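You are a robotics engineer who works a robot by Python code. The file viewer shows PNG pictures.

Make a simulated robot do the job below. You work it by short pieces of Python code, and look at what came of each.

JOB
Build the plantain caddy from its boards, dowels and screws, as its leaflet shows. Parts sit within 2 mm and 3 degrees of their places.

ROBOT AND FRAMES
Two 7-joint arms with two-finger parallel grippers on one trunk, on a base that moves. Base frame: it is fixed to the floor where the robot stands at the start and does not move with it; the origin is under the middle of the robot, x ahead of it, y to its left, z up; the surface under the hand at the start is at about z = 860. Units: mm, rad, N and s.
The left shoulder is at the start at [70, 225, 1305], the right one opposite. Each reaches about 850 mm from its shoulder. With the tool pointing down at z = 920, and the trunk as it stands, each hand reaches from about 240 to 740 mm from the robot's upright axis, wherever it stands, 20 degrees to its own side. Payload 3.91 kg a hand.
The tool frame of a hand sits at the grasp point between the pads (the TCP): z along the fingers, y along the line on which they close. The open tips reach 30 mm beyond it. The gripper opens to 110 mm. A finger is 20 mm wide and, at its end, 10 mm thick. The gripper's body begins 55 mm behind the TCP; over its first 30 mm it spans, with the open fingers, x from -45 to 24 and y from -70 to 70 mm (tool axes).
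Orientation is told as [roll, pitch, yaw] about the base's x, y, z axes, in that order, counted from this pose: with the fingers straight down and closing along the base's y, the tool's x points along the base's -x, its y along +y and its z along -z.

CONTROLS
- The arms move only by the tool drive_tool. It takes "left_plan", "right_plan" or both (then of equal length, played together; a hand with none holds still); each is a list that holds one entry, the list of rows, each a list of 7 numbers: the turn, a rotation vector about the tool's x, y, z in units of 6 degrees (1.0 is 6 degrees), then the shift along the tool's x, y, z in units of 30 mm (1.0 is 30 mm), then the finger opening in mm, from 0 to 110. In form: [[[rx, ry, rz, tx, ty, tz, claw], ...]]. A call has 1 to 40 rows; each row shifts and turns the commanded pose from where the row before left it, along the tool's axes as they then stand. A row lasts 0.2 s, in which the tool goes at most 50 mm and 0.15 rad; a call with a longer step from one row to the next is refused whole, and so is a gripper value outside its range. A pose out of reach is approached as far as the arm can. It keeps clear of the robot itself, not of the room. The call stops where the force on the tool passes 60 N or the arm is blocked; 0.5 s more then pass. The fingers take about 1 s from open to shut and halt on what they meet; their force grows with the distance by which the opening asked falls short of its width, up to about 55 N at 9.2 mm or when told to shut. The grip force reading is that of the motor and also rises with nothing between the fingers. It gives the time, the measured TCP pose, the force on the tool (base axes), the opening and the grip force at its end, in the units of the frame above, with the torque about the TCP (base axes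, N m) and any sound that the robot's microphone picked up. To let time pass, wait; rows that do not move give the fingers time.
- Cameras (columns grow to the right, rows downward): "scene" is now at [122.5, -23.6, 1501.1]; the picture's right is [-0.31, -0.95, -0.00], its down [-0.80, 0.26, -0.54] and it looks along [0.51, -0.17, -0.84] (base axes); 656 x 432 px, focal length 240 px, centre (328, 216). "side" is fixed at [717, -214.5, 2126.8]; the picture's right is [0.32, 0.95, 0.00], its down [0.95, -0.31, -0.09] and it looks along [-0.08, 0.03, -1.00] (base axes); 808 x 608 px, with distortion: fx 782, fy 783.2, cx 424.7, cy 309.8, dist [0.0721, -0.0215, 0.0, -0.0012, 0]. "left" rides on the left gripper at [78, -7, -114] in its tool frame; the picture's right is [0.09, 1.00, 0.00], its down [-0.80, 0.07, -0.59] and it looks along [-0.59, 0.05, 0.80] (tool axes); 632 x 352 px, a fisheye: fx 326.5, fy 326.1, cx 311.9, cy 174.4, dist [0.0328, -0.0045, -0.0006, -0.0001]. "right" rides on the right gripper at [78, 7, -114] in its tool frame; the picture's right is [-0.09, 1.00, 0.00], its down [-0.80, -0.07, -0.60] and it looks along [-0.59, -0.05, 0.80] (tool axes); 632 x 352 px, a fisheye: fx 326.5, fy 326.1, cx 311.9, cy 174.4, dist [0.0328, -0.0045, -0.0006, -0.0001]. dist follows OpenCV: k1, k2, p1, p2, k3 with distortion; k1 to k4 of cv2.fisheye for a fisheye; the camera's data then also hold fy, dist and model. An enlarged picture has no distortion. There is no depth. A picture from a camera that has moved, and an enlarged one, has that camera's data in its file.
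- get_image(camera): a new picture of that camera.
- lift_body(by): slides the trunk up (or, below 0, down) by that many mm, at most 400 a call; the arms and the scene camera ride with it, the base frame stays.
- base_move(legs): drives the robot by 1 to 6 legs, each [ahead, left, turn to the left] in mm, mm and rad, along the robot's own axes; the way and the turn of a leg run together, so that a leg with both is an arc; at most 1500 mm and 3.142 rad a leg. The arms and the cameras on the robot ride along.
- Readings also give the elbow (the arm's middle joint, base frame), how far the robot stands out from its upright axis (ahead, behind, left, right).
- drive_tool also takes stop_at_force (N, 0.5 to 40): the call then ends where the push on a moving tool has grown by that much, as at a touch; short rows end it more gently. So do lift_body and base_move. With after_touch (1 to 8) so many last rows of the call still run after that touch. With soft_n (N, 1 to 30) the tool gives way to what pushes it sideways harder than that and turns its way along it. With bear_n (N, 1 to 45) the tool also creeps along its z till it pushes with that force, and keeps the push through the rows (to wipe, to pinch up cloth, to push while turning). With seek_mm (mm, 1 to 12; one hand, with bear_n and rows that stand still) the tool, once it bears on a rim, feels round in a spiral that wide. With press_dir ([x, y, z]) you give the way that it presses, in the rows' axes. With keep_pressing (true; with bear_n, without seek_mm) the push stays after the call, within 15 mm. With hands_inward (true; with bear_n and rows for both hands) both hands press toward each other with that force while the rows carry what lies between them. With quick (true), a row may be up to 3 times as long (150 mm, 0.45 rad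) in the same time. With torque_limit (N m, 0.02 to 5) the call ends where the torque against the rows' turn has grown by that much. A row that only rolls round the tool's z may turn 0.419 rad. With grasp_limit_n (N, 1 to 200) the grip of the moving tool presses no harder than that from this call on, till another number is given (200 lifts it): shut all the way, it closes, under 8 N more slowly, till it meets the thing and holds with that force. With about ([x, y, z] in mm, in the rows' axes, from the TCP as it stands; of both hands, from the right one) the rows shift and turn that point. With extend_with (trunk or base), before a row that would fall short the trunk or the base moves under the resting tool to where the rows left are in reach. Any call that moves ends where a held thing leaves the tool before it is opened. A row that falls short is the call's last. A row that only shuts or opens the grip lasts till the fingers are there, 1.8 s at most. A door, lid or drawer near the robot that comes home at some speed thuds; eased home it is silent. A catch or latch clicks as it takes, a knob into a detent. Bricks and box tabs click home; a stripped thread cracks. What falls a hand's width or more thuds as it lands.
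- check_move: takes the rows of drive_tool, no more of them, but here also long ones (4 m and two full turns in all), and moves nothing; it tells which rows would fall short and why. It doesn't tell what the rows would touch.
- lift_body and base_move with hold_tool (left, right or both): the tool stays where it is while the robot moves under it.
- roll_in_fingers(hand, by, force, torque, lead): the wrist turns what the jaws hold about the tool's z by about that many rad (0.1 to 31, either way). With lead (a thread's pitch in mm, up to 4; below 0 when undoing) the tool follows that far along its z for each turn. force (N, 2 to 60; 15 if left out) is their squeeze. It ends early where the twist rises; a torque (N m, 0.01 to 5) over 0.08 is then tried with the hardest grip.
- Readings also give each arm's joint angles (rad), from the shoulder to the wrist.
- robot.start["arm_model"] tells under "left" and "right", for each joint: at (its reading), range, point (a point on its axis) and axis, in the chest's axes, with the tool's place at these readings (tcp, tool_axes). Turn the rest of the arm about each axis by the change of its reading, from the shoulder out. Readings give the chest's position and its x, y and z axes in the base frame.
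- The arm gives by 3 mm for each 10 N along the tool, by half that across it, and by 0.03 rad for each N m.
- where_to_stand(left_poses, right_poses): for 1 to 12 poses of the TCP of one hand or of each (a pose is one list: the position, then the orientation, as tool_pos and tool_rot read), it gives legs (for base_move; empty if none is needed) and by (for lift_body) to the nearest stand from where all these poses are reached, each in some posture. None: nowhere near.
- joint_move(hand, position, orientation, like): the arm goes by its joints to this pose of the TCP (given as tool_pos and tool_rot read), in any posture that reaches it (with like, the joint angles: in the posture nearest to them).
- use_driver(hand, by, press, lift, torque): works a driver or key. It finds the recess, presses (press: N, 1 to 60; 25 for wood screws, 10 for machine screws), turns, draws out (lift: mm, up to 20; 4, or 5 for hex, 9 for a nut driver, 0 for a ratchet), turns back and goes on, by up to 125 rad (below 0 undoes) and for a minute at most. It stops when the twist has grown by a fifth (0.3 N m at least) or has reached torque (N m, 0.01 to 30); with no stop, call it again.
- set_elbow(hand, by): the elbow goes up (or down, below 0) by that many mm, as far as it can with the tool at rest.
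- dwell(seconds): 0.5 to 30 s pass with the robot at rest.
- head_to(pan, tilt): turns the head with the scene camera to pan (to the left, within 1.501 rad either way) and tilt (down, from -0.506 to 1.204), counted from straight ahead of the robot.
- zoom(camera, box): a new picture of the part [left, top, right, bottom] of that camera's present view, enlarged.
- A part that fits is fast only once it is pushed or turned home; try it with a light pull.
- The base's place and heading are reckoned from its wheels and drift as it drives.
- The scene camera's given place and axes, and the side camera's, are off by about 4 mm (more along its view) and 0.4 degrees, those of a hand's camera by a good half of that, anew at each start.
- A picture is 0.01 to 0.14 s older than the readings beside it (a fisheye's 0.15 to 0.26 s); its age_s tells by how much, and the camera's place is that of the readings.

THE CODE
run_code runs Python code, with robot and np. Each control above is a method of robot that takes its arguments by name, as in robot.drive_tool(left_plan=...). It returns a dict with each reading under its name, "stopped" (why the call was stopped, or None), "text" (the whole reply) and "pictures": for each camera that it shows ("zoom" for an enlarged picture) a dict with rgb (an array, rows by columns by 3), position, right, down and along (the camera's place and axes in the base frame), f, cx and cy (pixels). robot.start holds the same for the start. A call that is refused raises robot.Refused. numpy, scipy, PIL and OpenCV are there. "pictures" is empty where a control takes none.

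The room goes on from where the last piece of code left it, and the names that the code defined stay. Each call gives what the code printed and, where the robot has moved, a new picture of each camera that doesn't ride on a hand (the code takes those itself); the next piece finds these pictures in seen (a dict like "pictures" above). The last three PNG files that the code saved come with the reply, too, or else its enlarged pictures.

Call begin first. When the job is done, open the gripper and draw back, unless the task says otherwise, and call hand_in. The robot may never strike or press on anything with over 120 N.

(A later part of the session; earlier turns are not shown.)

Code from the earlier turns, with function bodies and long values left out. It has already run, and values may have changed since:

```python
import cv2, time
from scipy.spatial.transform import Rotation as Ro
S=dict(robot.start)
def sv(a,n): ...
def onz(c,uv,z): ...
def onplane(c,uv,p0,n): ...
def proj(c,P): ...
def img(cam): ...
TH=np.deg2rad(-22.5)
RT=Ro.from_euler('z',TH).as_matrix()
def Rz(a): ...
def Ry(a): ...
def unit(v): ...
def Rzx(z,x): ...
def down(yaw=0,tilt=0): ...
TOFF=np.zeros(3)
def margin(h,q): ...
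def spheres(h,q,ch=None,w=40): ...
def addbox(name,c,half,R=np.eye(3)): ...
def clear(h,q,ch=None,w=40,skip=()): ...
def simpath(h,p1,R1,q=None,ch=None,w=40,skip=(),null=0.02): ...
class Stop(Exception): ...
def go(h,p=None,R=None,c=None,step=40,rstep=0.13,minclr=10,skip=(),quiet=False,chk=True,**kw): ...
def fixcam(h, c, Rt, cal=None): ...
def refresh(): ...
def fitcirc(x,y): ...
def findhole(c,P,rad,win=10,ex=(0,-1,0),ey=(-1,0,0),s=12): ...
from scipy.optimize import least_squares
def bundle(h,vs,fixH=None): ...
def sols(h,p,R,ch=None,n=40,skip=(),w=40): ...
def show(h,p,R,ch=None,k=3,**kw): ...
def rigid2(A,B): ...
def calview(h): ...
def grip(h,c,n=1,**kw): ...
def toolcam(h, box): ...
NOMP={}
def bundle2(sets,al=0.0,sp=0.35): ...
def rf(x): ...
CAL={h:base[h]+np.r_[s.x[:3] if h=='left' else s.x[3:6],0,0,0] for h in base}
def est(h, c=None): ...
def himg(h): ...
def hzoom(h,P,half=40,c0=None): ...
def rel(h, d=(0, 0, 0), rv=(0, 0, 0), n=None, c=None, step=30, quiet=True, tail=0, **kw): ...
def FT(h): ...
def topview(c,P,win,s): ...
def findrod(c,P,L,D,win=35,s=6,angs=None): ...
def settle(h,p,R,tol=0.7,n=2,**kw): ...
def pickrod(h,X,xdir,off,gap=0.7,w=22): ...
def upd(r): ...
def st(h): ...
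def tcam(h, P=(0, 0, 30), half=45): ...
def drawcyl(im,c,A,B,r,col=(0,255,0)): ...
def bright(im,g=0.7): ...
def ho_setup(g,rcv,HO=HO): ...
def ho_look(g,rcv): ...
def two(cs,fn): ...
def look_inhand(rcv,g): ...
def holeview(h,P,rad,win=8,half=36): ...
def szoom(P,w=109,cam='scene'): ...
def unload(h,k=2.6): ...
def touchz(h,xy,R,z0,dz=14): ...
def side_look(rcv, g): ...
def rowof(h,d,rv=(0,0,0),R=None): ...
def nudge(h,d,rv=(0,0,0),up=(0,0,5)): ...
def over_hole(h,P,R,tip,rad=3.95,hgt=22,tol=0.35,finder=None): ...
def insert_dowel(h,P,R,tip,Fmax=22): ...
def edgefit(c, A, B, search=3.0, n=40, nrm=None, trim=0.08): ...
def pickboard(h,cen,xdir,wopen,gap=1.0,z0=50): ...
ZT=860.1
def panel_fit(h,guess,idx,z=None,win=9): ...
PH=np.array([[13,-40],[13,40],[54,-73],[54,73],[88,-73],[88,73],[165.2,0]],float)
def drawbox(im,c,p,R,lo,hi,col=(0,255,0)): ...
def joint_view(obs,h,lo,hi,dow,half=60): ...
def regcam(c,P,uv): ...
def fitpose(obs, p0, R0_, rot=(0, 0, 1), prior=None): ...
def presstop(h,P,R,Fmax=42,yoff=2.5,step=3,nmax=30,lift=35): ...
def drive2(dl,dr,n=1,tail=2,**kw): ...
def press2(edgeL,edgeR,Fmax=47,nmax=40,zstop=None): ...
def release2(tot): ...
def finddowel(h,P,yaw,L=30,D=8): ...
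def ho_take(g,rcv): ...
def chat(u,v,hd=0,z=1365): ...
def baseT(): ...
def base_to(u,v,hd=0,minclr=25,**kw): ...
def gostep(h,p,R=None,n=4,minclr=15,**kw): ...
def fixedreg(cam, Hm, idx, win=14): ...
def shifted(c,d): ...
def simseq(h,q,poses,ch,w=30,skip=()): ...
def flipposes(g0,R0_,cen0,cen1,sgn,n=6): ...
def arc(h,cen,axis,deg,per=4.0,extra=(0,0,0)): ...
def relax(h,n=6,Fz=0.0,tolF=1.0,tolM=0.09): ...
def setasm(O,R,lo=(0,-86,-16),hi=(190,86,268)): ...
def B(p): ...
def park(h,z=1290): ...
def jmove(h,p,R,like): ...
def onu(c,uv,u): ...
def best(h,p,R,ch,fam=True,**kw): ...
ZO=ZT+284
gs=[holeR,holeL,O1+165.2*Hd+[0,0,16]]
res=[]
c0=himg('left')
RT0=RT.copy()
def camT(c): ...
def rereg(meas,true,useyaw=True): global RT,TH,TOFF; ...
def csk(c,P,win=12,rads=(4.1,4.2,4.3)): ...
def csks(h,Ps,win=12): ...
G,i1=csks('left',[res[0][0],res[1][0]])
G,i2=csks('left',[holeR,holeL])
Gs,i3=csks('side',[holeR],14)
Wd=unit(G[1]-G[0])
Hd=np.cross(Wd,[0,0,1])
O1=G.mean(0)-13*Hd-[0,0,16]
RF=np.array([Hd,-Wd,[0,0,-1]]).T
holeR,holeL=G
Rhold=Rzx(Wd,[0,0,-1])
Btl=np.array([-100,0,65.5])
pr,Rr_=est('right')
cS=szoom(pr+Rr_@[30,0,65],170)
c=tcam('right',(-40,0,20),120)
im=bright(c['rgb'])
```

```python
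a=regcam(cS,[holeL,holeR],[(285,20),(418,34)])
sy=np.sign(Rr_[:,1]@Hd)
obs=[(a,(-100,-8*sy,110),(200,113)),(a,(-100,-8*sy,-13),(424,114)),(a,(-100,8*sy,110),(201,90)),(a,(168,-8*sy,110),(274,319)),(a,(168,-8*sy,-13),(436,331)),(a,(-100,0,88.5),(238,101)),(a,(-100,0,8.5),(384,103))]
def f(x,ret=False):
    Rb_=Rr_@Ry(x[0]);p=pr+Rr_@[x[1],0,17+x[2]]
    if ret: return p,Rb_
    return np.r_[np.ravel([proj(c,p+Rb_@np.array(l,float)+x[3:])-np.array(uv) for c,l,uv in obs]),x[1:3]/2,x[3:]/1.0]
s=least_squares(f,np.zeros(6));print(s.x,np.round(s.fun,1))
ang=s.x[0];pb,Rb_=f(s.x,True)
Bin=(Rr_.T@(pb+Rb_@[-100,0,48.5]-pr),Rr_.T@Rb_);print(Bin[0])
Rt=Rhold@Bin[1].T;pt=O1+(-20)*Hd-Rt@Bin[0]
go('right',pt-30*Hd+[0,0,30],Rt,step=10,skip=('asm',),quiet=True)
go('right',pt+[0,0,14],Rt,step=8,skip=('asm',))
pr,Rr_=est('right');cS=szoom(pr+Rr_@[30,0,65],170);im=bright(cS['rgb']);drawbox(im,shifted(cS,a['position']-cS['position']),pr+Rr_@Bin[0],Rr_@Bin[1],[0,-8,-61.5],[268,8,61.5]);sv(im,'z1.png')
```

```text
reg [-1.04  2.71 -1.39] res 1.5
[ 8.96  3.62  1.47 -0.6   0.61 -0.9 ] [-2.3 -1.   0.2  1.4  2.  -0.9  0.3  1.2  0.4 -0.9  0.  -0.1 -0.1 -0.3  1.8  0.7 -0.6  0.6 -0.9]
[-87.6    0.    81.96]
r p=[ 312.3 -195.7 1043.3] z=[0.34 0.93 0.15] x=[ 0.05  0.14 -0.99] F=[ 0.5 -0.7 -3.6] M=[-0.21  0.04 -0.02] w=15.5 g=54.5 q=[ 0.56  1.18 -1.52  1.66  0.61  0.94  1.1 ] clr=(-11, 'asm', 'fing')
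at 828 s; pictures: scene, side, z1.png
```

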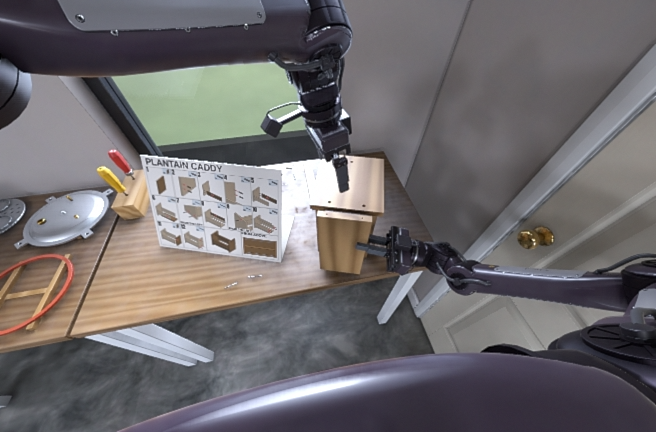

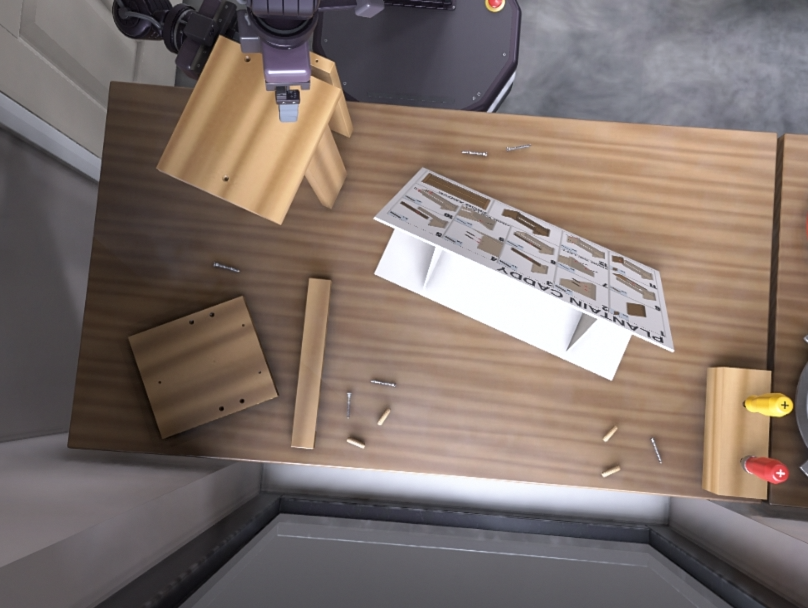

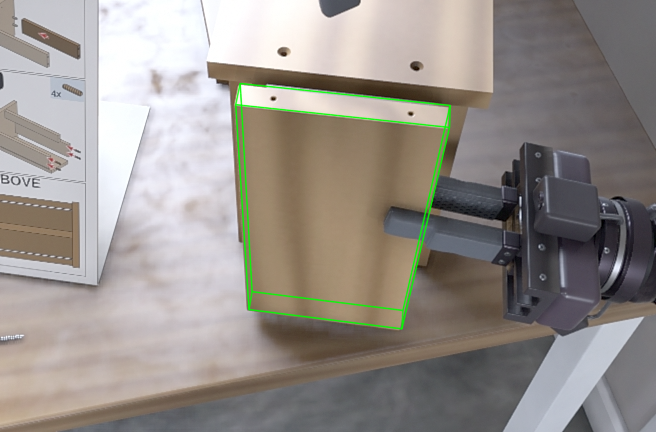

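```python
r=rel('right',[0,0,-20],n=26,stop_at_force=2.5);pr,Rr_=est('right');print(pr-pt,FT('right'))
for i in range(4):
    if FT('right')[2]>-0.8: break
    rel('right',[0,0,-0.5],tail=3)
print(FT('right'),np.array(S['right_moment'])@RT)
grip('right',21,3);print(st('right'))
pt2=O1+(-20)*Hd-Rhold@Btl
pe,Re=est('right');d=pt2-pe;d-=Hd*(d@Hd)
rel('right',d,np.rad2deg(Ro.from_matrix(Rhold@Re.T).as_rotvec()),n=8,tail=2);print(st('right'))
grip('right',0,3);print(st('right'))
go('left',[325,-110,1235],down(-95,5))
def pilot(c,P,win=7):
    s=14;im,m,toW,toI=topview(c,P,win,s);g=cv2.GaussianBlur(np.log(im[...,0].astype(np.float32)+15),(0,0),1.0)
    n=int(3*s);yy,xx=np.mgrid[-n:n+1,-n:n+1];rr=np.hypot(xx,yy)/s;a=(rr<1.2)*1.;b=((rr>2.2)&(rr<2.9))*1.
    sc=cv2.filter2D(g,-1,(b/b.sum()-a/a.sum()).astype(np.float32),borderType=cv2.BORDER_REPLICATE);v,u=np.unravel_index(sc.argmax(),sc.shape)
    im=im.copy();cv2.circle(im,(int(u),int(v)),int(1.4*s),(0,255,0),1,cv2.LINE_AA);return toW((u,v)),float(sc.max()),im
G,i1=csks('left',[holeR,holeL]);c0=himg('left')
ps=[pilot(hzoom('left',P-33*Hd-[0,0,16],30,c0),P-33*Hd-[0,0,16]) for P in G]
for p_,g in zip(ps,G): print((p_[0]-g)@np.array([Hd,Wd,[0,0,1]]).T,p_[1])
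c=hzoom('left',O1-10*Hd,110);cT=c
sv(np.hstack([i1]+[cv2.resize(p_[2],(200,200)) for p_ in ps]),'z1.png');sv(bright(c['rgb']),'z2.png')
```

```text
[-0.45  0.14  0.07] [ 0.47 -0.35 -3.6 ]
[-0.17 -0.55  0.98] [ 0.2  -0.05 -0.05]
r p=[ 313.3 -196.  1028.4] z=[0.34 0.93 0.16] x=[ 0.05  0.15 -0.99] F=[-0.2 -0.2  0.4] M=[0. 0. 0.] w=20.4 g=0.0 q=[ 0.53  1.14 -1.5   1.59  0.64  0.97  1.11] clr=(-11, 'asm', 'fing')
r p=[ 313.8 -195.  1027.3] z=[ 0.34  0.94 -0.01] x=[ 0.   -0.01 -1.  ] F=[ 0.   0.1 -0.4] M=[0.01 0.01 0.  ] w=20.4 g=0.0 q=[ 0.67  1.24 -1.59  1.72  0.4   0.84  0.98] clr=(-11, 'asm', 'fing')
r p=[ 312.3 -194.6 1027.5] z=[ 0.34  0.94 -0.01] x=[ 0.   -0.01 -1.  ] F=[ 0.2  0.3 -0. ] M=[ 0.13  0.01 -0.03] w=15.7 g=55.0 q=[ 0.67  1.24 -1.59  1.72  0.4   0.84  0.98] clr=(-10, 'asm', 'fing')
l p=[ 324.1 -109.8 1235.8] z=[-0.   -0.09 -1.  ] x=[ 0.09  0.99 -0.09] F=[0.2 1.1 0.4] M=[0.03 0.   0.  ] w=100.1 g=0.0 q=[ 2.23 -0.01 -1.89  1.54 -1.15  0.67  1.54] clr=(68, 'asm', 'fing')
[(array([ 352.95, -185.53, 1144.1 ]), 4.2, 3.89), (array([ 380.56, -110.03, 1144.1 ]), 4.2, 3.65)]
[-35.77   2.42 -16.  ] 1.2450491189956665
[-36.48   2.09 -16.  ] 1.5720947980880737
at 841 s; pictures: scene, side, z1.png, z2.png
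```

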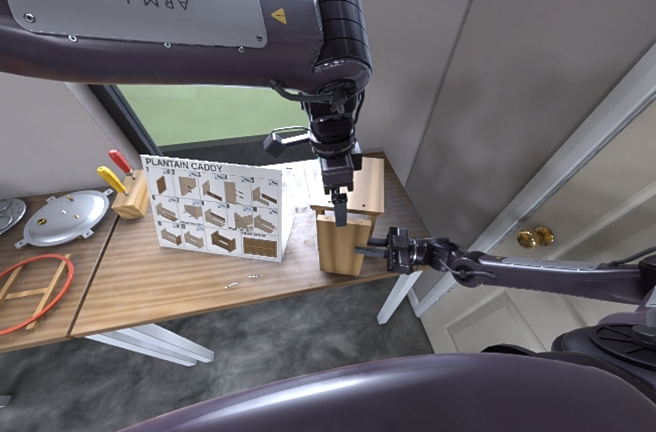

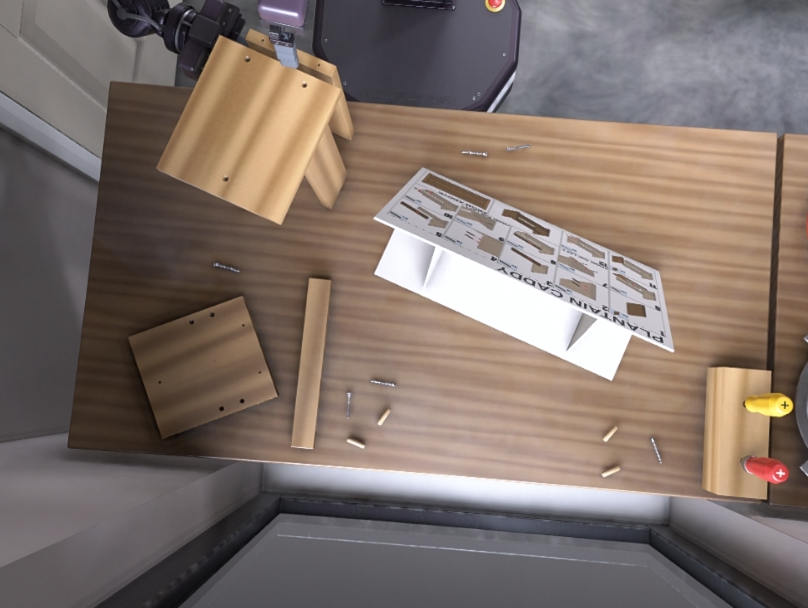

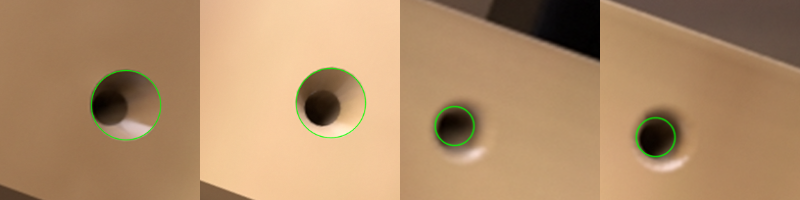

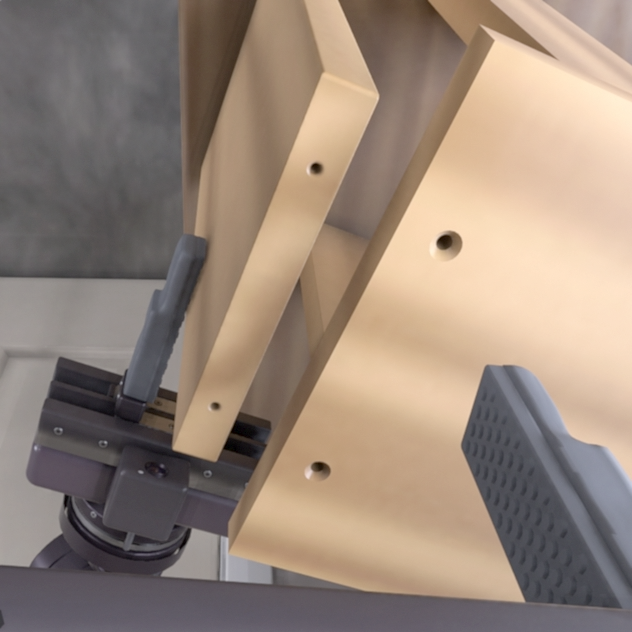

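```python
HW=np.array([Hd,Wd,[0,0,1]])
print((onz(cT,[(493,38),(228,553)],ZO)-G.mean(0))@HW.T,(onz(cT,[(323,71),(379,96),(173,449),(219,461)],ZO-16)-(ps[0][0]+ps[1][0])/2)@HW.T)
G0=csks('side',[holeR,holeL])[0]
rel('right',10*Hd-2.2*Wd,[0,0,-0.5],n=8,tail=2);print(FT('right'))
for i in range(4):
    rel('right',3*Hd,n=4,tail=2);Gn=csks('side',[holeR,holeL])[0];print(np.round((Gn-G0)@HW.T,2)[:,:2].ravel(),FT('right'),np.array(S['right_moment'])@RT)
    if np.abs(Gn-G0).max()>2: break
c=hzoom('left',O1-10*Hd,110);sv(bright(c['rgb']),'z2.png')
```

```text
[[-14.2   85.74   0.  ]
 [-14.66 -84.77   0.  ]] [[ -7.77  61.55   0.  ]
 [  7.63  61.18   0.  ]
 [ -7.56 -61.79   0.  ]
 [  8.8  -61.31   0.  ]]
[(array([ 353.95, -180.2 , 1144.1 ]), 4.2, 3.76), (array([ 381.23, -105.03, 1144.1 ]), 4.2, 3.6)]
[-0.34  0.24 -0.29]
[(array([ 353.95, -180.2 , 1144.1 ]), 4.2, 3.79), (array([ 381.23, -105.03, 1144.1 ]), 4.2, 3.62)]
[0. 0. 0. 0.] [-1.08 -0.59  0.02] [0.04 0.1  0.1 ]
[(array([ 353.62, -179.53, 1144.1 ]), 4.2, 3.83), (array([ 381.23, -104.53, 1144.1 ]), 4.2, 3.64)]
[-0.54  0.51 -0.17  0.47] [-0.71 -0.25 -0.12] [-0.13  0.06 -0.02]
[(array([ 352.12, -177.78, 1144.1 ]), 4.2, 3.83), (array([ 380.73, -103.19, 1144.1 ]), 4.2, 3.61)]
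[-2.54  1.65 -1.09  1.56] [-1.35  0.39 -0.03] [-0.37  0.34  0.  ]
at 847 s; pictures: scene, side, z2.png
```

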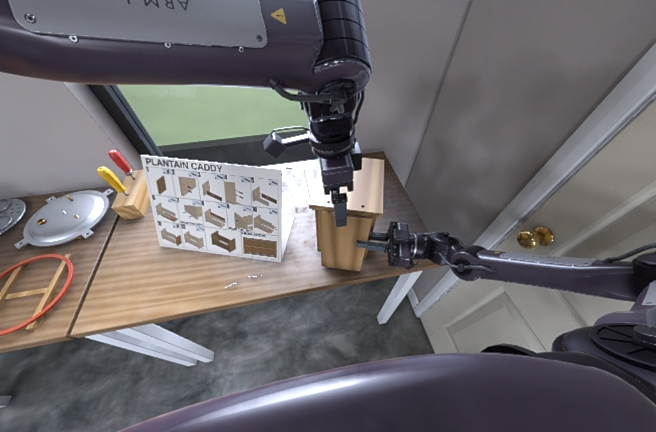

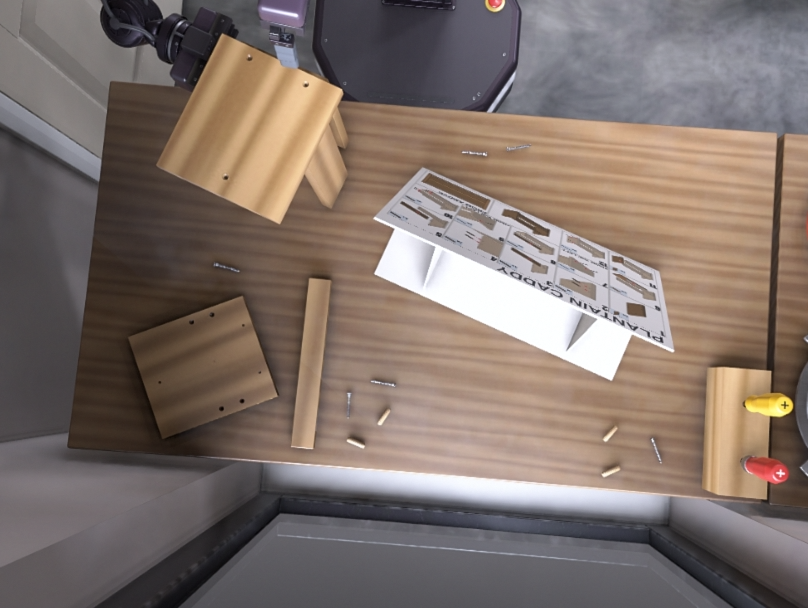

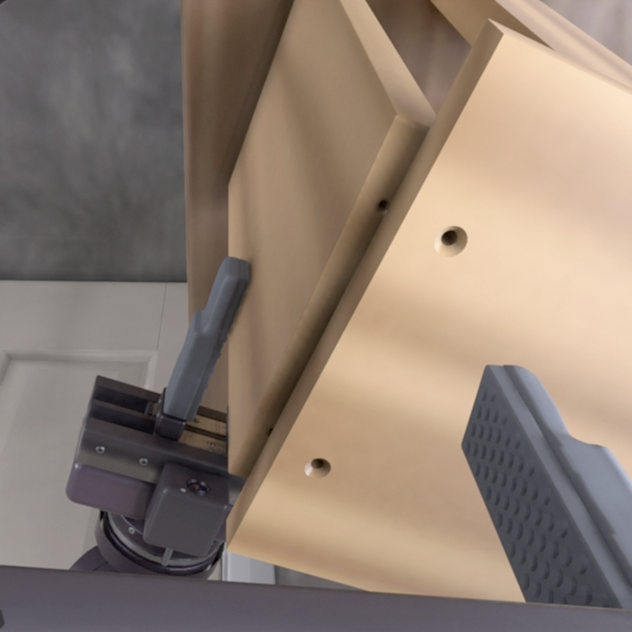

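```python
hole3=O1+165.2*Hd+[0,0,16]
Gn=csks('side',[holeR,holeL,hole3])[0];print((Gn-[holeR,holeL,hole3])@HW.T)
G2,_=csks('left',[holeR,holeL]);print((G2-G)@HW.T)
go('left',[290,30,1200],down(-75,50),c=70)
c=hzoom('left',O1+30*Wd,70);sv(bright(c['rgb']),'z1.png')
sv(bright(szoom(O1+[20,0,-130],170)['rgb']),'z2.png');print(st('right'))
```

```text
[(array([ 352.12, -177.78, 1144.1 ]), 4.2, 3.83), (array([ 380.73, -103.19, 1144.1 ]), 4.2, 3.6), (array([ 508.35, -194.91, 1144.1 ]), 4.2, 3.83)]
[[-2.91  3.91  0.  ]
 [-1.23  2.92  0.  ]
 [-2.3   0.24  0.  ]]
[(array([ 352.87, -183.87, 1144.1 ]), 4.2, 3.89), (array([ 381.48, -108.53, 1144.1 ]), 4.2, 3.66)]
[[-0.64  1.54  0.  ]
 [ 0.36  1.72  0.  ]]
l p=[ 289.3   30.2 1199. ] z=[ 0.2  -0.74 -0.64] x=[-0.17  0.62 -0.77] F=[-0.1 -0.2 -0.7] M=[ 0.02 -0.01 -0.01] w=70.0 g=0.1 q=[ 1.89  1.16 -1.9   2.36 -0.58  0.13  1.55] clr=(108, 'asm', 'fing')
r p=[ 329.9 -203.4 1026.5] z=[ 0.34  0.94 -0.01] x=[-0.01 -0.01 -1.  ] F=[-0.8 -1.6  0.4] M=[0.14 0.02 0.  ] w=15.7 g=55.4 q=[ 0.67  1.22 -1.56  1.66  0.4   0.87  1.02] clr=(-28, 'asm', 'fing')
at 850 s; pictures: scene, side, z1.png, z2.png
```

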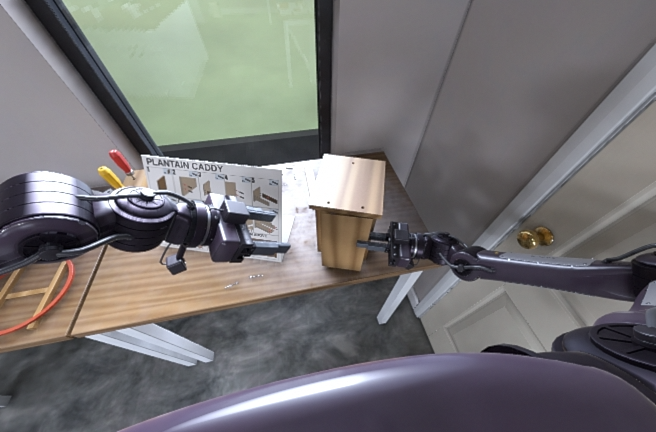

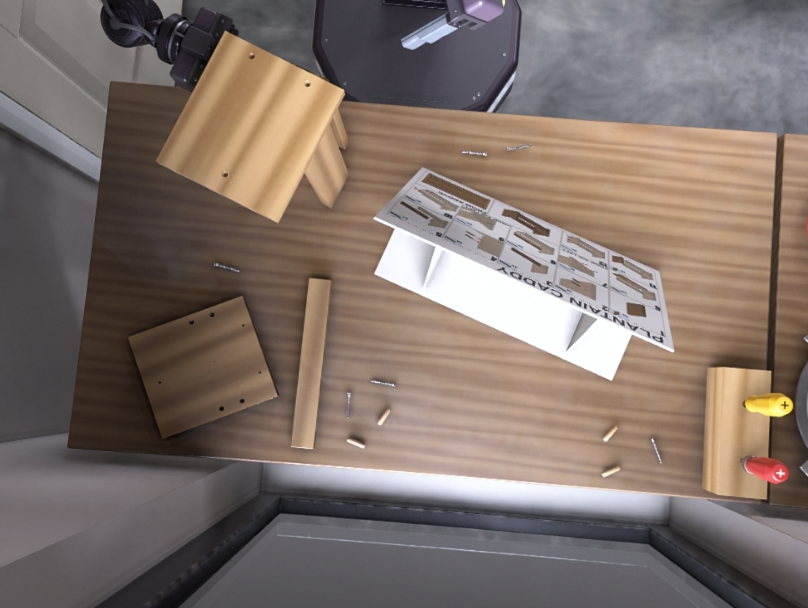

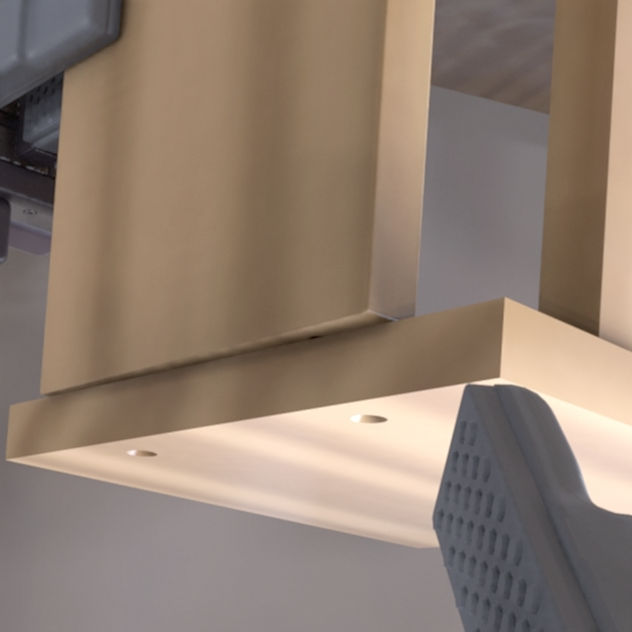

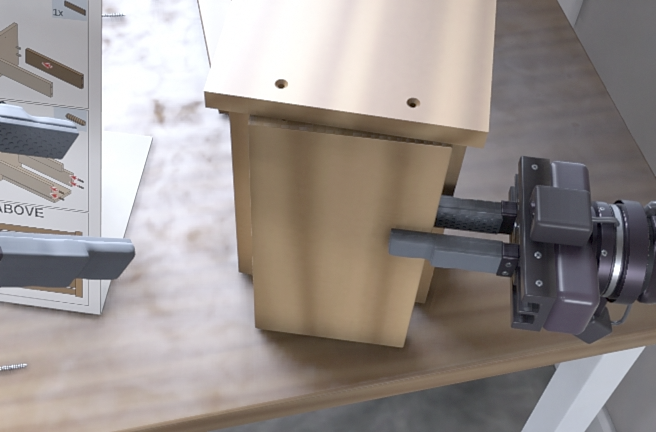

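```python
def asm_side(win=12):
    global GS
    import io,contextlib
    with contextlib.redirect_stdout(io.StringIO()): GS,_=csks('side',GS,win)
    R_,t_=rigid2(PH[[0,1,6]],GS);return t_[:2],round(np.rad2deg(np.arctan2(R_[1,0],R_[0,0])),2)
GS=Gn.copy();print(asm_side())
for i in range(4):
    upd(robot.dwell(seconds=0.5));print(asm_side(),np.array(S['right_force'])@RT,FT('right'),np.array(S['right_moment'])@RT,est('right')[0])
sv(bright(hzoom('left',O1+30*Wd,70)['rgb'])[::2,::2],'z1.png')
```

```text
(array([ 352.61, -132.94]), np.float64(-22.46))
(array([ 352.57, -133.  ]), np.float64(-22.43)) [-0.26 -1.73 -0.5 ] [-0.31 -0.71  0.34] [0.14 0.06 0.05] [ 329.3  -203.56 1027.09]
(array([ 352.56, -133.  ]), np.float64(-22.41)) [ 0.04 -0.63  0.8 ] [-0.06 -1.03  0.07] [0.15 0.07 0.03] [ 329.3  -203.57 1027.09]
(array([ 352.56, -133.  ]), np.float64(-22.41)) [ 1.11 -0.84 -0.1 ] [-0.42 -1.02  0.17] [0.17 0.07 0.01] [ 329.3  -203.57 1027.09]
(array([ 352.56, -133.  ]), np.float64(-22.41)) [-0.15 -0.17  0.5 ] [-0.18 -0.93  0.16] [-0.04  0.03  0.01] [ 329.26 -203.59 1027.09]
at 852 s; pictures: scene, side, z1.png
```

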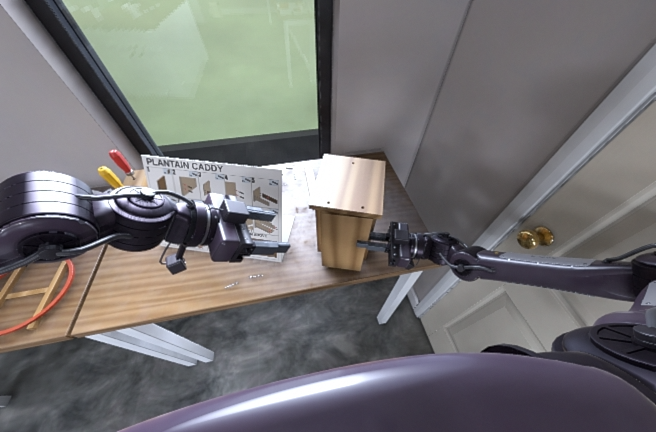

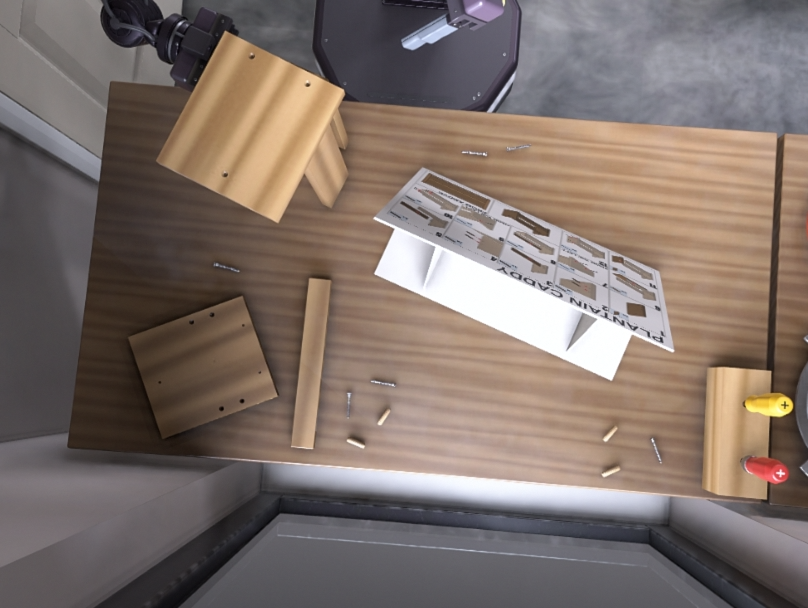

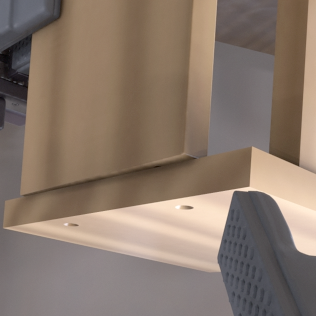

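```python
def pnp(c,O,R,pts,uv,ps=5,pr_=2):
    # refine the pose (O,R) of a model against one picture
    pts=np.array(pts,float);uv=np.array(uv,float)
    def un(x): return O+x[:3],Ro.from_rotvec(np.deg2rad(x[3:])).as_matrix()@R
    def f(x):
        o,r=un(x);return np.r_[(proj(c,o+pts@r.T)-uv).ravel(),x[:3]/np.array(ps),x[3:]/np.array(pr_)]
    s=least_squares(f,np.zeros(6));print('  pnp',s.x,'res',np.round(np.abs(s.fun[:-6]).max(),1));return un(s.x)
# model axes: H, -W (to the right), L (down)
PW=85.3;H0=-1.4
pts=[(H0,-PW,0),(H0,-PW,-16),(H0,PW,0),(H0,PW,-16),(13,-40,-16),(13,40,-16)]
O2,R2=pnp(c,O1,RF,pts,[(506,297),(499,378),(11,406),(6,459),(368,418.5),(142,453)],[5,5,1],[.5,.5,3])
for uv,w in(((369,310),-61.5),((41,394),61.5)):
    print((onplane(c,uv,O2,R2[:,2])-O2)@R2)
sv(bright(c['rgb'])[::8,::8],'z1.png')
```

```text
pnp [-0.79 -0.69  0.96 -0.32 -0.22 -2.89] res 1.5
[-10.44 -58.33  -0.  ]
[-4.56 65.61  0.  ]
at 852 s; pictures: z1.png
```

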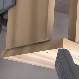

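```python
Hd=unit([*R2[:2,0],0]);Wd=np.cross([0,0,1],Hd);HW=np.array([Hd,Wd,[0,0,1]]);O1=np.array([O2[0],O2[1],ZT+268]);RF=np.array([Hd,-Wd,[0,0,-1]]).T
rel('right',4.5*Hd+1.8*Wd,[0,0,-1.35],n=6,tail=2);print(asm_side(),FT('right'),np.array(S['right_moment'])@RT)
rel('right',4.9*Hd+1.8*Wd,[0,0,-1.35],n=6,tail=3);print(asm_side(),FT('right'),np.array(S['right_moment'])@RT)
def lowview(h='left',P=None,half=70):
    c=hzoom(h,O1+30*Wd if P is None else P,half);im=bright(c['rgb']);o=im.copy()
    drawbox(o,c,O1,RF,[H0,-PW,-16],[189,PW,0],(255,0,0));drawbox(o,c,O1,RF,[5,-61.5,0],[21,61.5,268])
    sv(np.hstack([im,o]),'z1.png');return c
c=lowview()
```

```text
(array([ 352.35, -132.04]), np.float64(-22.83)) [-0.77 -0.32 -0.03] [-0.    0.11  0.05]
(array([ 351.76, -130.34]), np.float64(-23.57)) [-1.56  0.58 -0.08] [-0.19  0.09  0.04]
at 856 s; pictures: scene, side, z1.png
```

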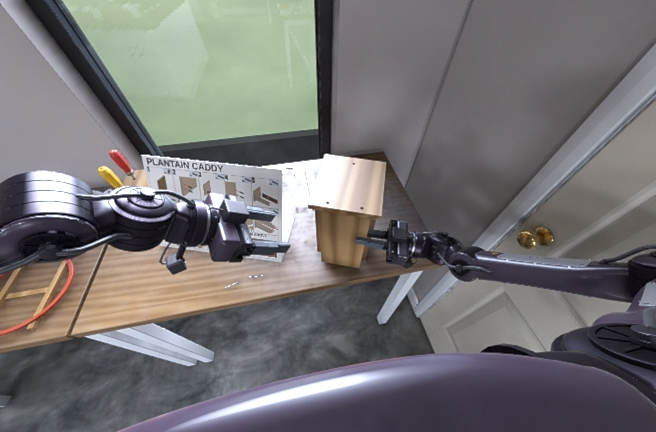

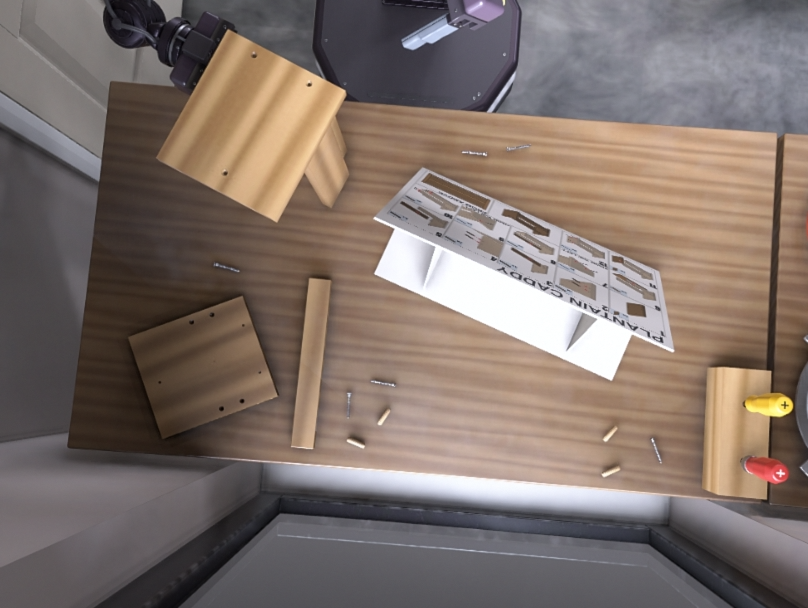

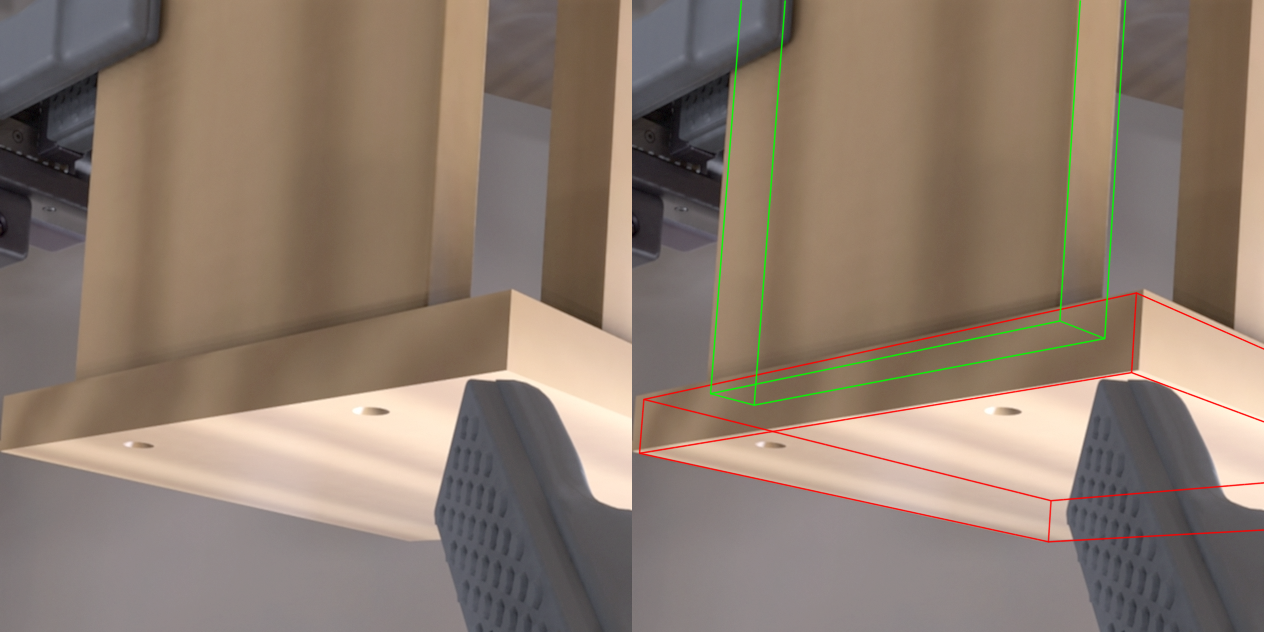

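```python
def asm_from(G):
    global O1,RF,Hd,Wd,HW,holeR,holeL
    Wd=unit([*(G[1]-G[0])[:2],0]);Hd=np.cross(Wd,[0,0,1]);HW=np.array([Hd,Wd,[0,0,1]]);m=np.mean(G[:2],0)
    O1=m-13*Hd-[0,0,16];RF=np.array([Hd,-Wd,[0,0,-1]]).T;setasm(O1,RF);holeR,holeL=m-40*Wd,m+40*Wd
asm_from(GS[:2]-[0.4,1.8,0])
def cam_over(h,P,yaw,hgt=200,tilt=-18):
    R=down(yaw,tilt);cp=NOMP[h]+CAL[h][:3]
    return np.array(P)+[0,0,hgt]-R@cp,R
def through(h,P,yaw=-90,tilt=-14,hgt=190):
    p,R=cam_over(h,P,yaw,hgt,tilt);go(h,p,R,quiet=True)
    for i in range(2):
        c=hzoom(h,P,25);X=csk(c,P,10)[0];d=X-c['position'];d[2]=0
        if np.linalg.norm(d)<3 or i==1: break
        rel(h,d,tail=3)
    c=hzoom(h,X,14);im,m,toW,toI=topview(c,X-[0,0,16],6,30)
    im=np.clip(255*(im/255.)**0.45,0,255).astype(np.uint8);cv2.drawMarker(im,(180,180),(0,255,0),cv2.MARKER_CROSS,14,1);print(X,d)
    return X,im
go('left',[320,-20,1260],down(-90,10),c=60,quiet=True)
XL,i1=through('left',holeL);XR,i2=through('left',holeR)
sv(np.hstack([i1,i2]),'z1.png');print(st('left'))
```

```text
Traceback (most recent call last):
  File "code93", line 20, in <module>
    XL,i1=through('left',holeL);XR,i2=through('left',holeR)
          ~~~~~~~^^^^^^^^^^^^^^
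  File "code93", line 11, in through
    p,R=cam_over(h,P,yaw,hgt,tilt);go(h,p,R,quiet=True)
                                   ~~^^^^^^^^^^^^^^^^^^
  File "code8", line 91, in go
    if 'every row is in reach' not in t: raise Stop(t)
                                         ^^^^^^^^^^^^^
Stop: left hand would fall short: row 3, 4 (row 3: the arm would meet the robot's body; short by 10.0 mm and 0.035 rad; no clear posture reaches the last pose from here; it does with the base 0.0 mm ahead and -100.0 to the left; it does with the tool turned by [-0.244, -0.087, -0.052] rad about the base axes; with extend_with the robot looks for a place from which the rows are in reach)
at 857 s; pictures: scene, side
```

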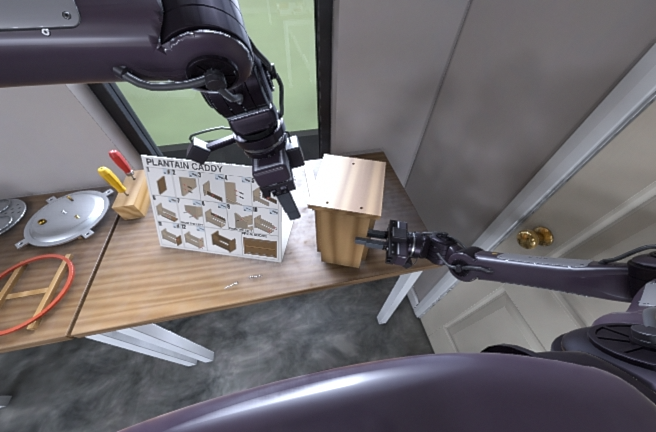

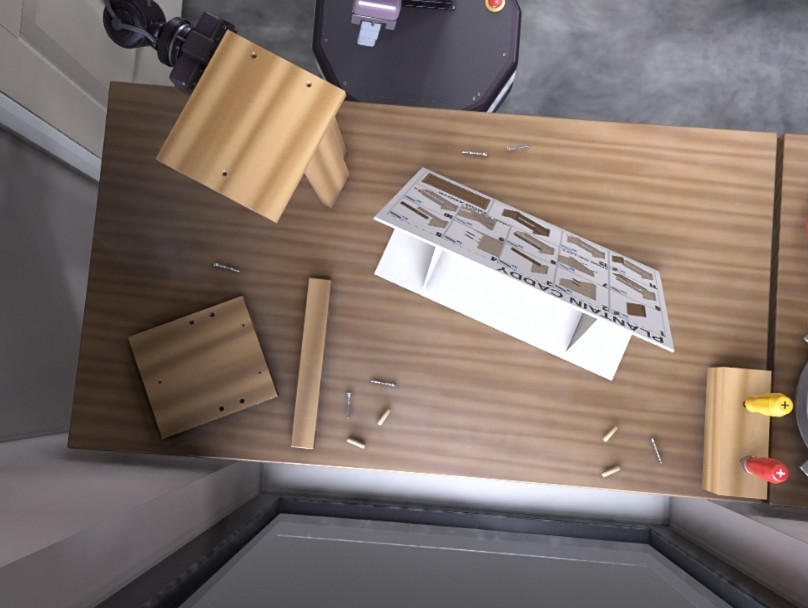

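```python
go('left',[330,-30,1250],down(-160,0),quiet=True)
XL,i1=through('left',holeL,-225,-16);XR,i2=through('left',holeR,-225,-16)
sv(np.hstack([i1,i2]),'z1.png');print(st('left'))
```

```text
[ 380.26 -104.96 1144.1 ] [-1.36  0.94  0.  ]
[ 348.12 -177.45 1144.1 ] [-0.08  1.17  0.  ]
l p=[ 312.7 -153.6 1196.4] z=[ 0.2  -0.2  -0.96] x=[ 0.68 -0.68  0.28] F=[-0.2  0.1  0.2] M=[ 0.   -0.03  0.03] w=60.0 g=0.0 q=[ 2.4  -0.13 -2.09  1.73 -0.67  0.45 -0.34] clr=(29, 'asm', 'fing')
at 865 s; pictures: scene, side, z1.png
```

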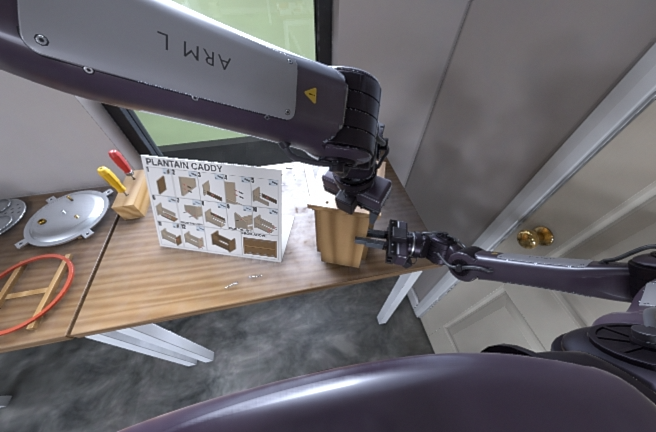

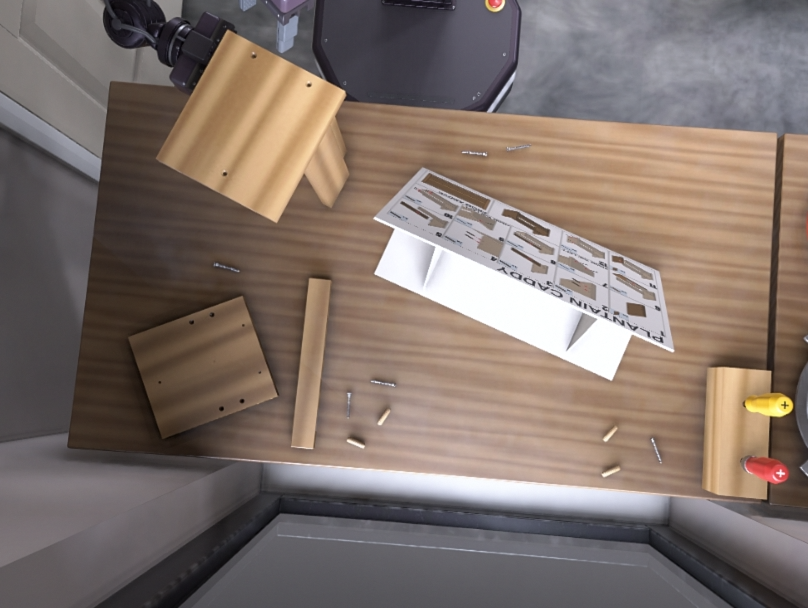

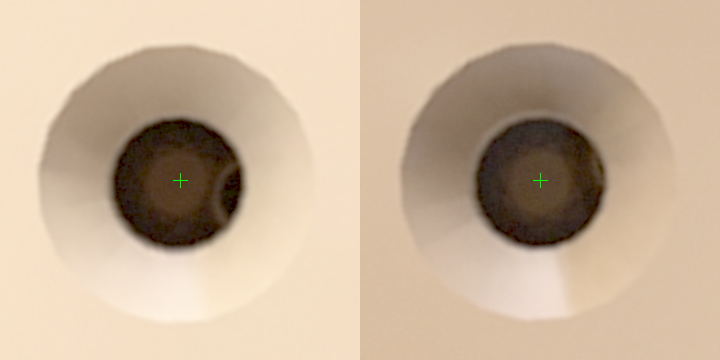

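```python
def peek(h,X):
    c=hzoom(h,X,25);X=csk(c,X,10)[0];c=hzoom(h,X,14);im,m,toW,toI=topview(c,X-[0,0,16],6,30)
    im=np.clip(255*(im/255.)**0.45,0,255).astype(np.uint8);cv2.drawMarker(im,(180,180),(0,255,0),cv2.MARKER_CROSS,14,1);return X,im
rel('right',[-0.9,2.9,0],[0,0,-0.7],n=4,tail=3);print(FT('right'),np.array(S['right_moment'])@RT)
X,i2=peek('left',XR);print(X-XR);XR=X
sv(i2,'z1.png')
```

```text
[-0.41 -2.16 -0.09] [ 0.07 -0.01 -0.06]
[-1.67  1.42  0.  ]
at 867 s; pictures: scene, side, z1.png
```

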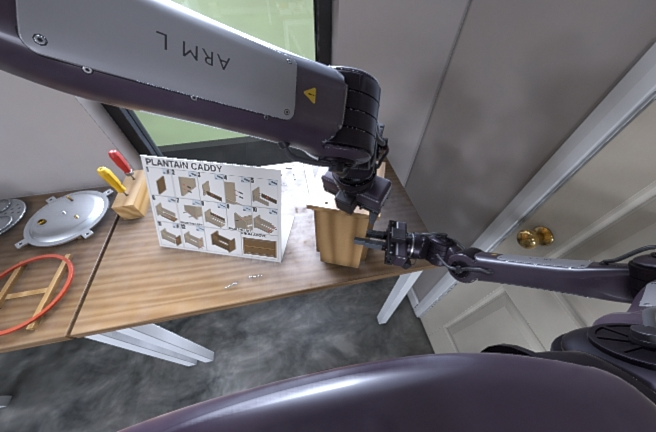

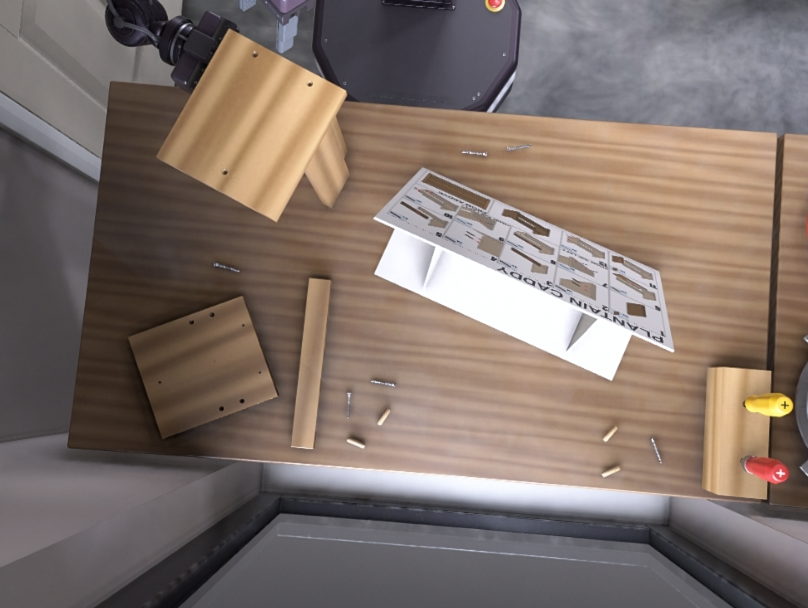

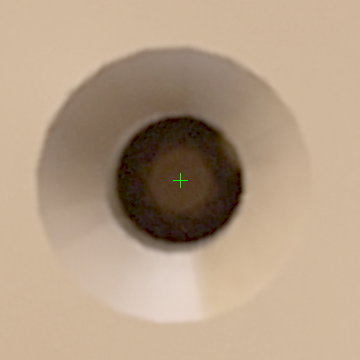

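```python
print(asm_side());asm_from(np.array([XR,XR+80*Rz(asm_side()[1])[:,1]]))
def yawH(): return np.rad2deg(np.arctan2(Hd[1],Hd[0]))
Rpush=down(yawH()-180,-20);tipc=np.array([10,0,30.])
def to_push(w=0):
    P=O1+(H0-14)*Hd+w*Wd+[0,0,7]
    go('left',P+[0,0,25]-Rpush@tipc,Rpush,c=0,skip=('asm',),quiet=True)
    settle('left',P-Rpush@tipc,Rpush,tol=1.0)
to_push(-10);print(st('left'))
def push(d=7):
    # advance till the hole is seen to move, then on to a shift of d mm
    c=hzoom('left',holeR,30);X0=csk(c,holeR,10)[0];tot=0;mv=0
    for stp in[10]+[2.5]*6:
        rel('left',stp*Hd,n=int(stp*0.8)+1,tail=3);tot+=stp
        X=csk(hzoom('left',holeR+mv*Hd,30),holeR+mv*Hd,10)[0];mv=(X-X0)@Hd
        if mv>d-1.3: break
    print('pushed',tot,'shift',(X-X0)@HW.T,FT('left'));return tot
tot=push();print(st('right'))
sv(bright(szoom(O1+[20,0,-130],170)['rgb']),'z2.png');sv(img('left')['rgb'],'l.png')
```

```text
(array([ 351.26, -129.29]), np.float64(-24.0))
l p=[ 315.8 -129.5 1160.6] z=[ 0.31 -0.13 -0.94] x=[ 0.86 -0.38  0.34] F=[-0.1  0.2 -0.4] M=[ 0.01  0.   -0.04] w=0.0 g=39.7 q=[ 2.35 -0.15 -2.09  1.82 -0.77  0.26  0.03] clr=(20, 'asm', 'fing')
pushed 22.5 shift [ 7.97 -3.42  0.  ] [-0.23  0.2   0.06]
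r p=[ 338.9 -201.2 1026.9] z=[ 0.39  0.92 -0.  ] x=[-0. -0. -1.] F=[-0.1 -0.5 -0. ] M=[ 0.02 -0.02  0.  ] w=15.7 g=54.5 q=[ 0.65  1.21 -1.54  1.67  0.43  0.81  1.02] clr=(-48, 'asm', 'fing')
at 879 s; pictures: scene, side, z2.png, l.png
```

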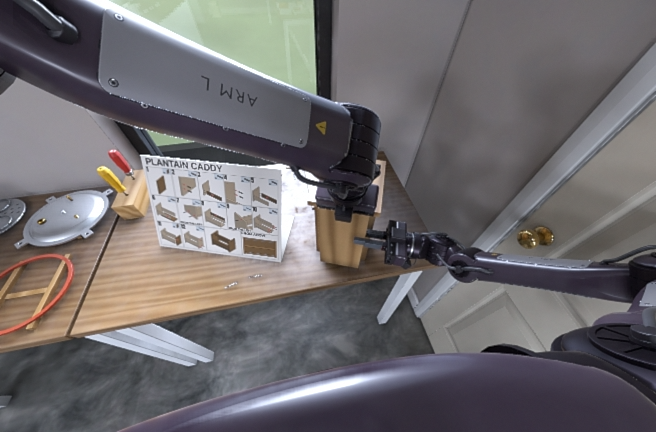

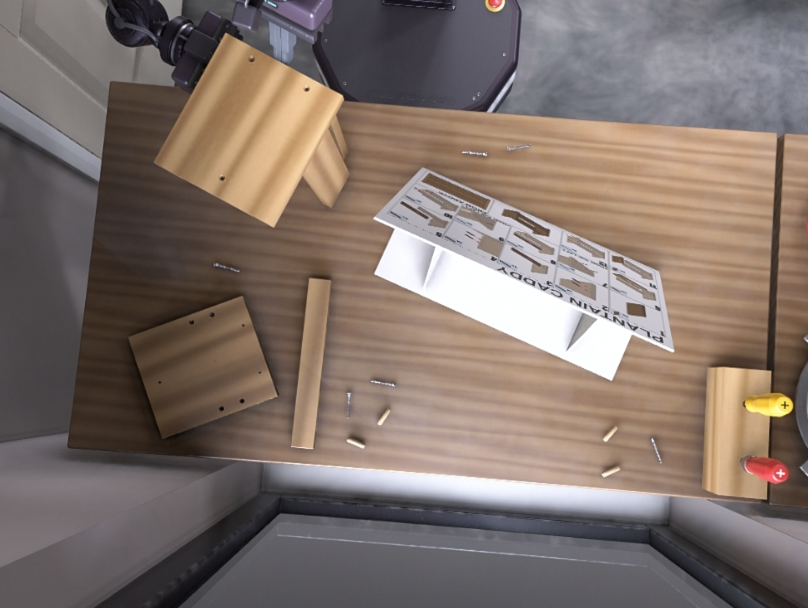

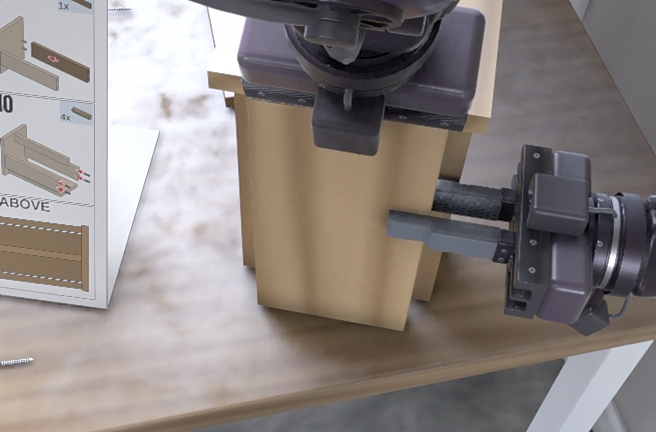

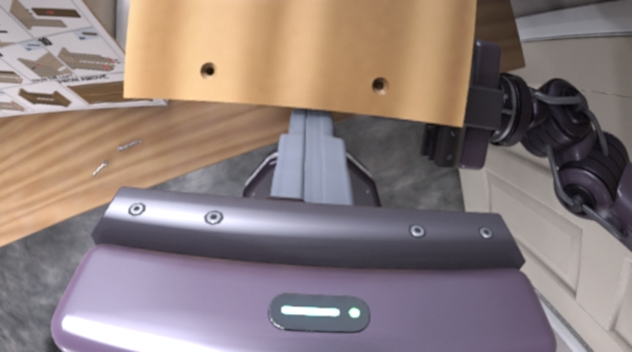

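```python
grip('right',20.5,3);print(st('right'))
rel('left',-14*Hd,n=20,tail=2);rel('left',[0,0,40]-8*Hd,n=3);grip('left',60)
print(asm_side())
def both_through():
    XL,i1=through('left',holeL,-225,-16);XR,i2=through('left',holeR,-225,-16)
    asm_from(np.array([XR,XL]));sv(np.hstack([i1,i2]),'z1.png')
both_through();print(yawH())
```

```text
r p=[ 339.2 -201.  1027.2] z=[ 0.4   0.92 -0.01] x=[-0.   -0.01 -1.  ] F=[ 0.  -0.1 -0.3] M=[ 0.02 -0.01  0.01] w=20.8 g=0.1 q=[ 0.65  1.21 -1.54  1.68  0.41  0.8   1.02] clr=(-49, 'asm', 'fing')
(array([ 354.84, -131.38]), np.float64(-23.8))
[ 383.85 -104.46 1144.1 ] [-0.42 -0.14  0.  ]
[ 350.37 -177.62 1144.1 ] [-0.2   0.14  0.  ]
-24.592135894696874
at 891 s; pictures: scene, side, z1.png
```

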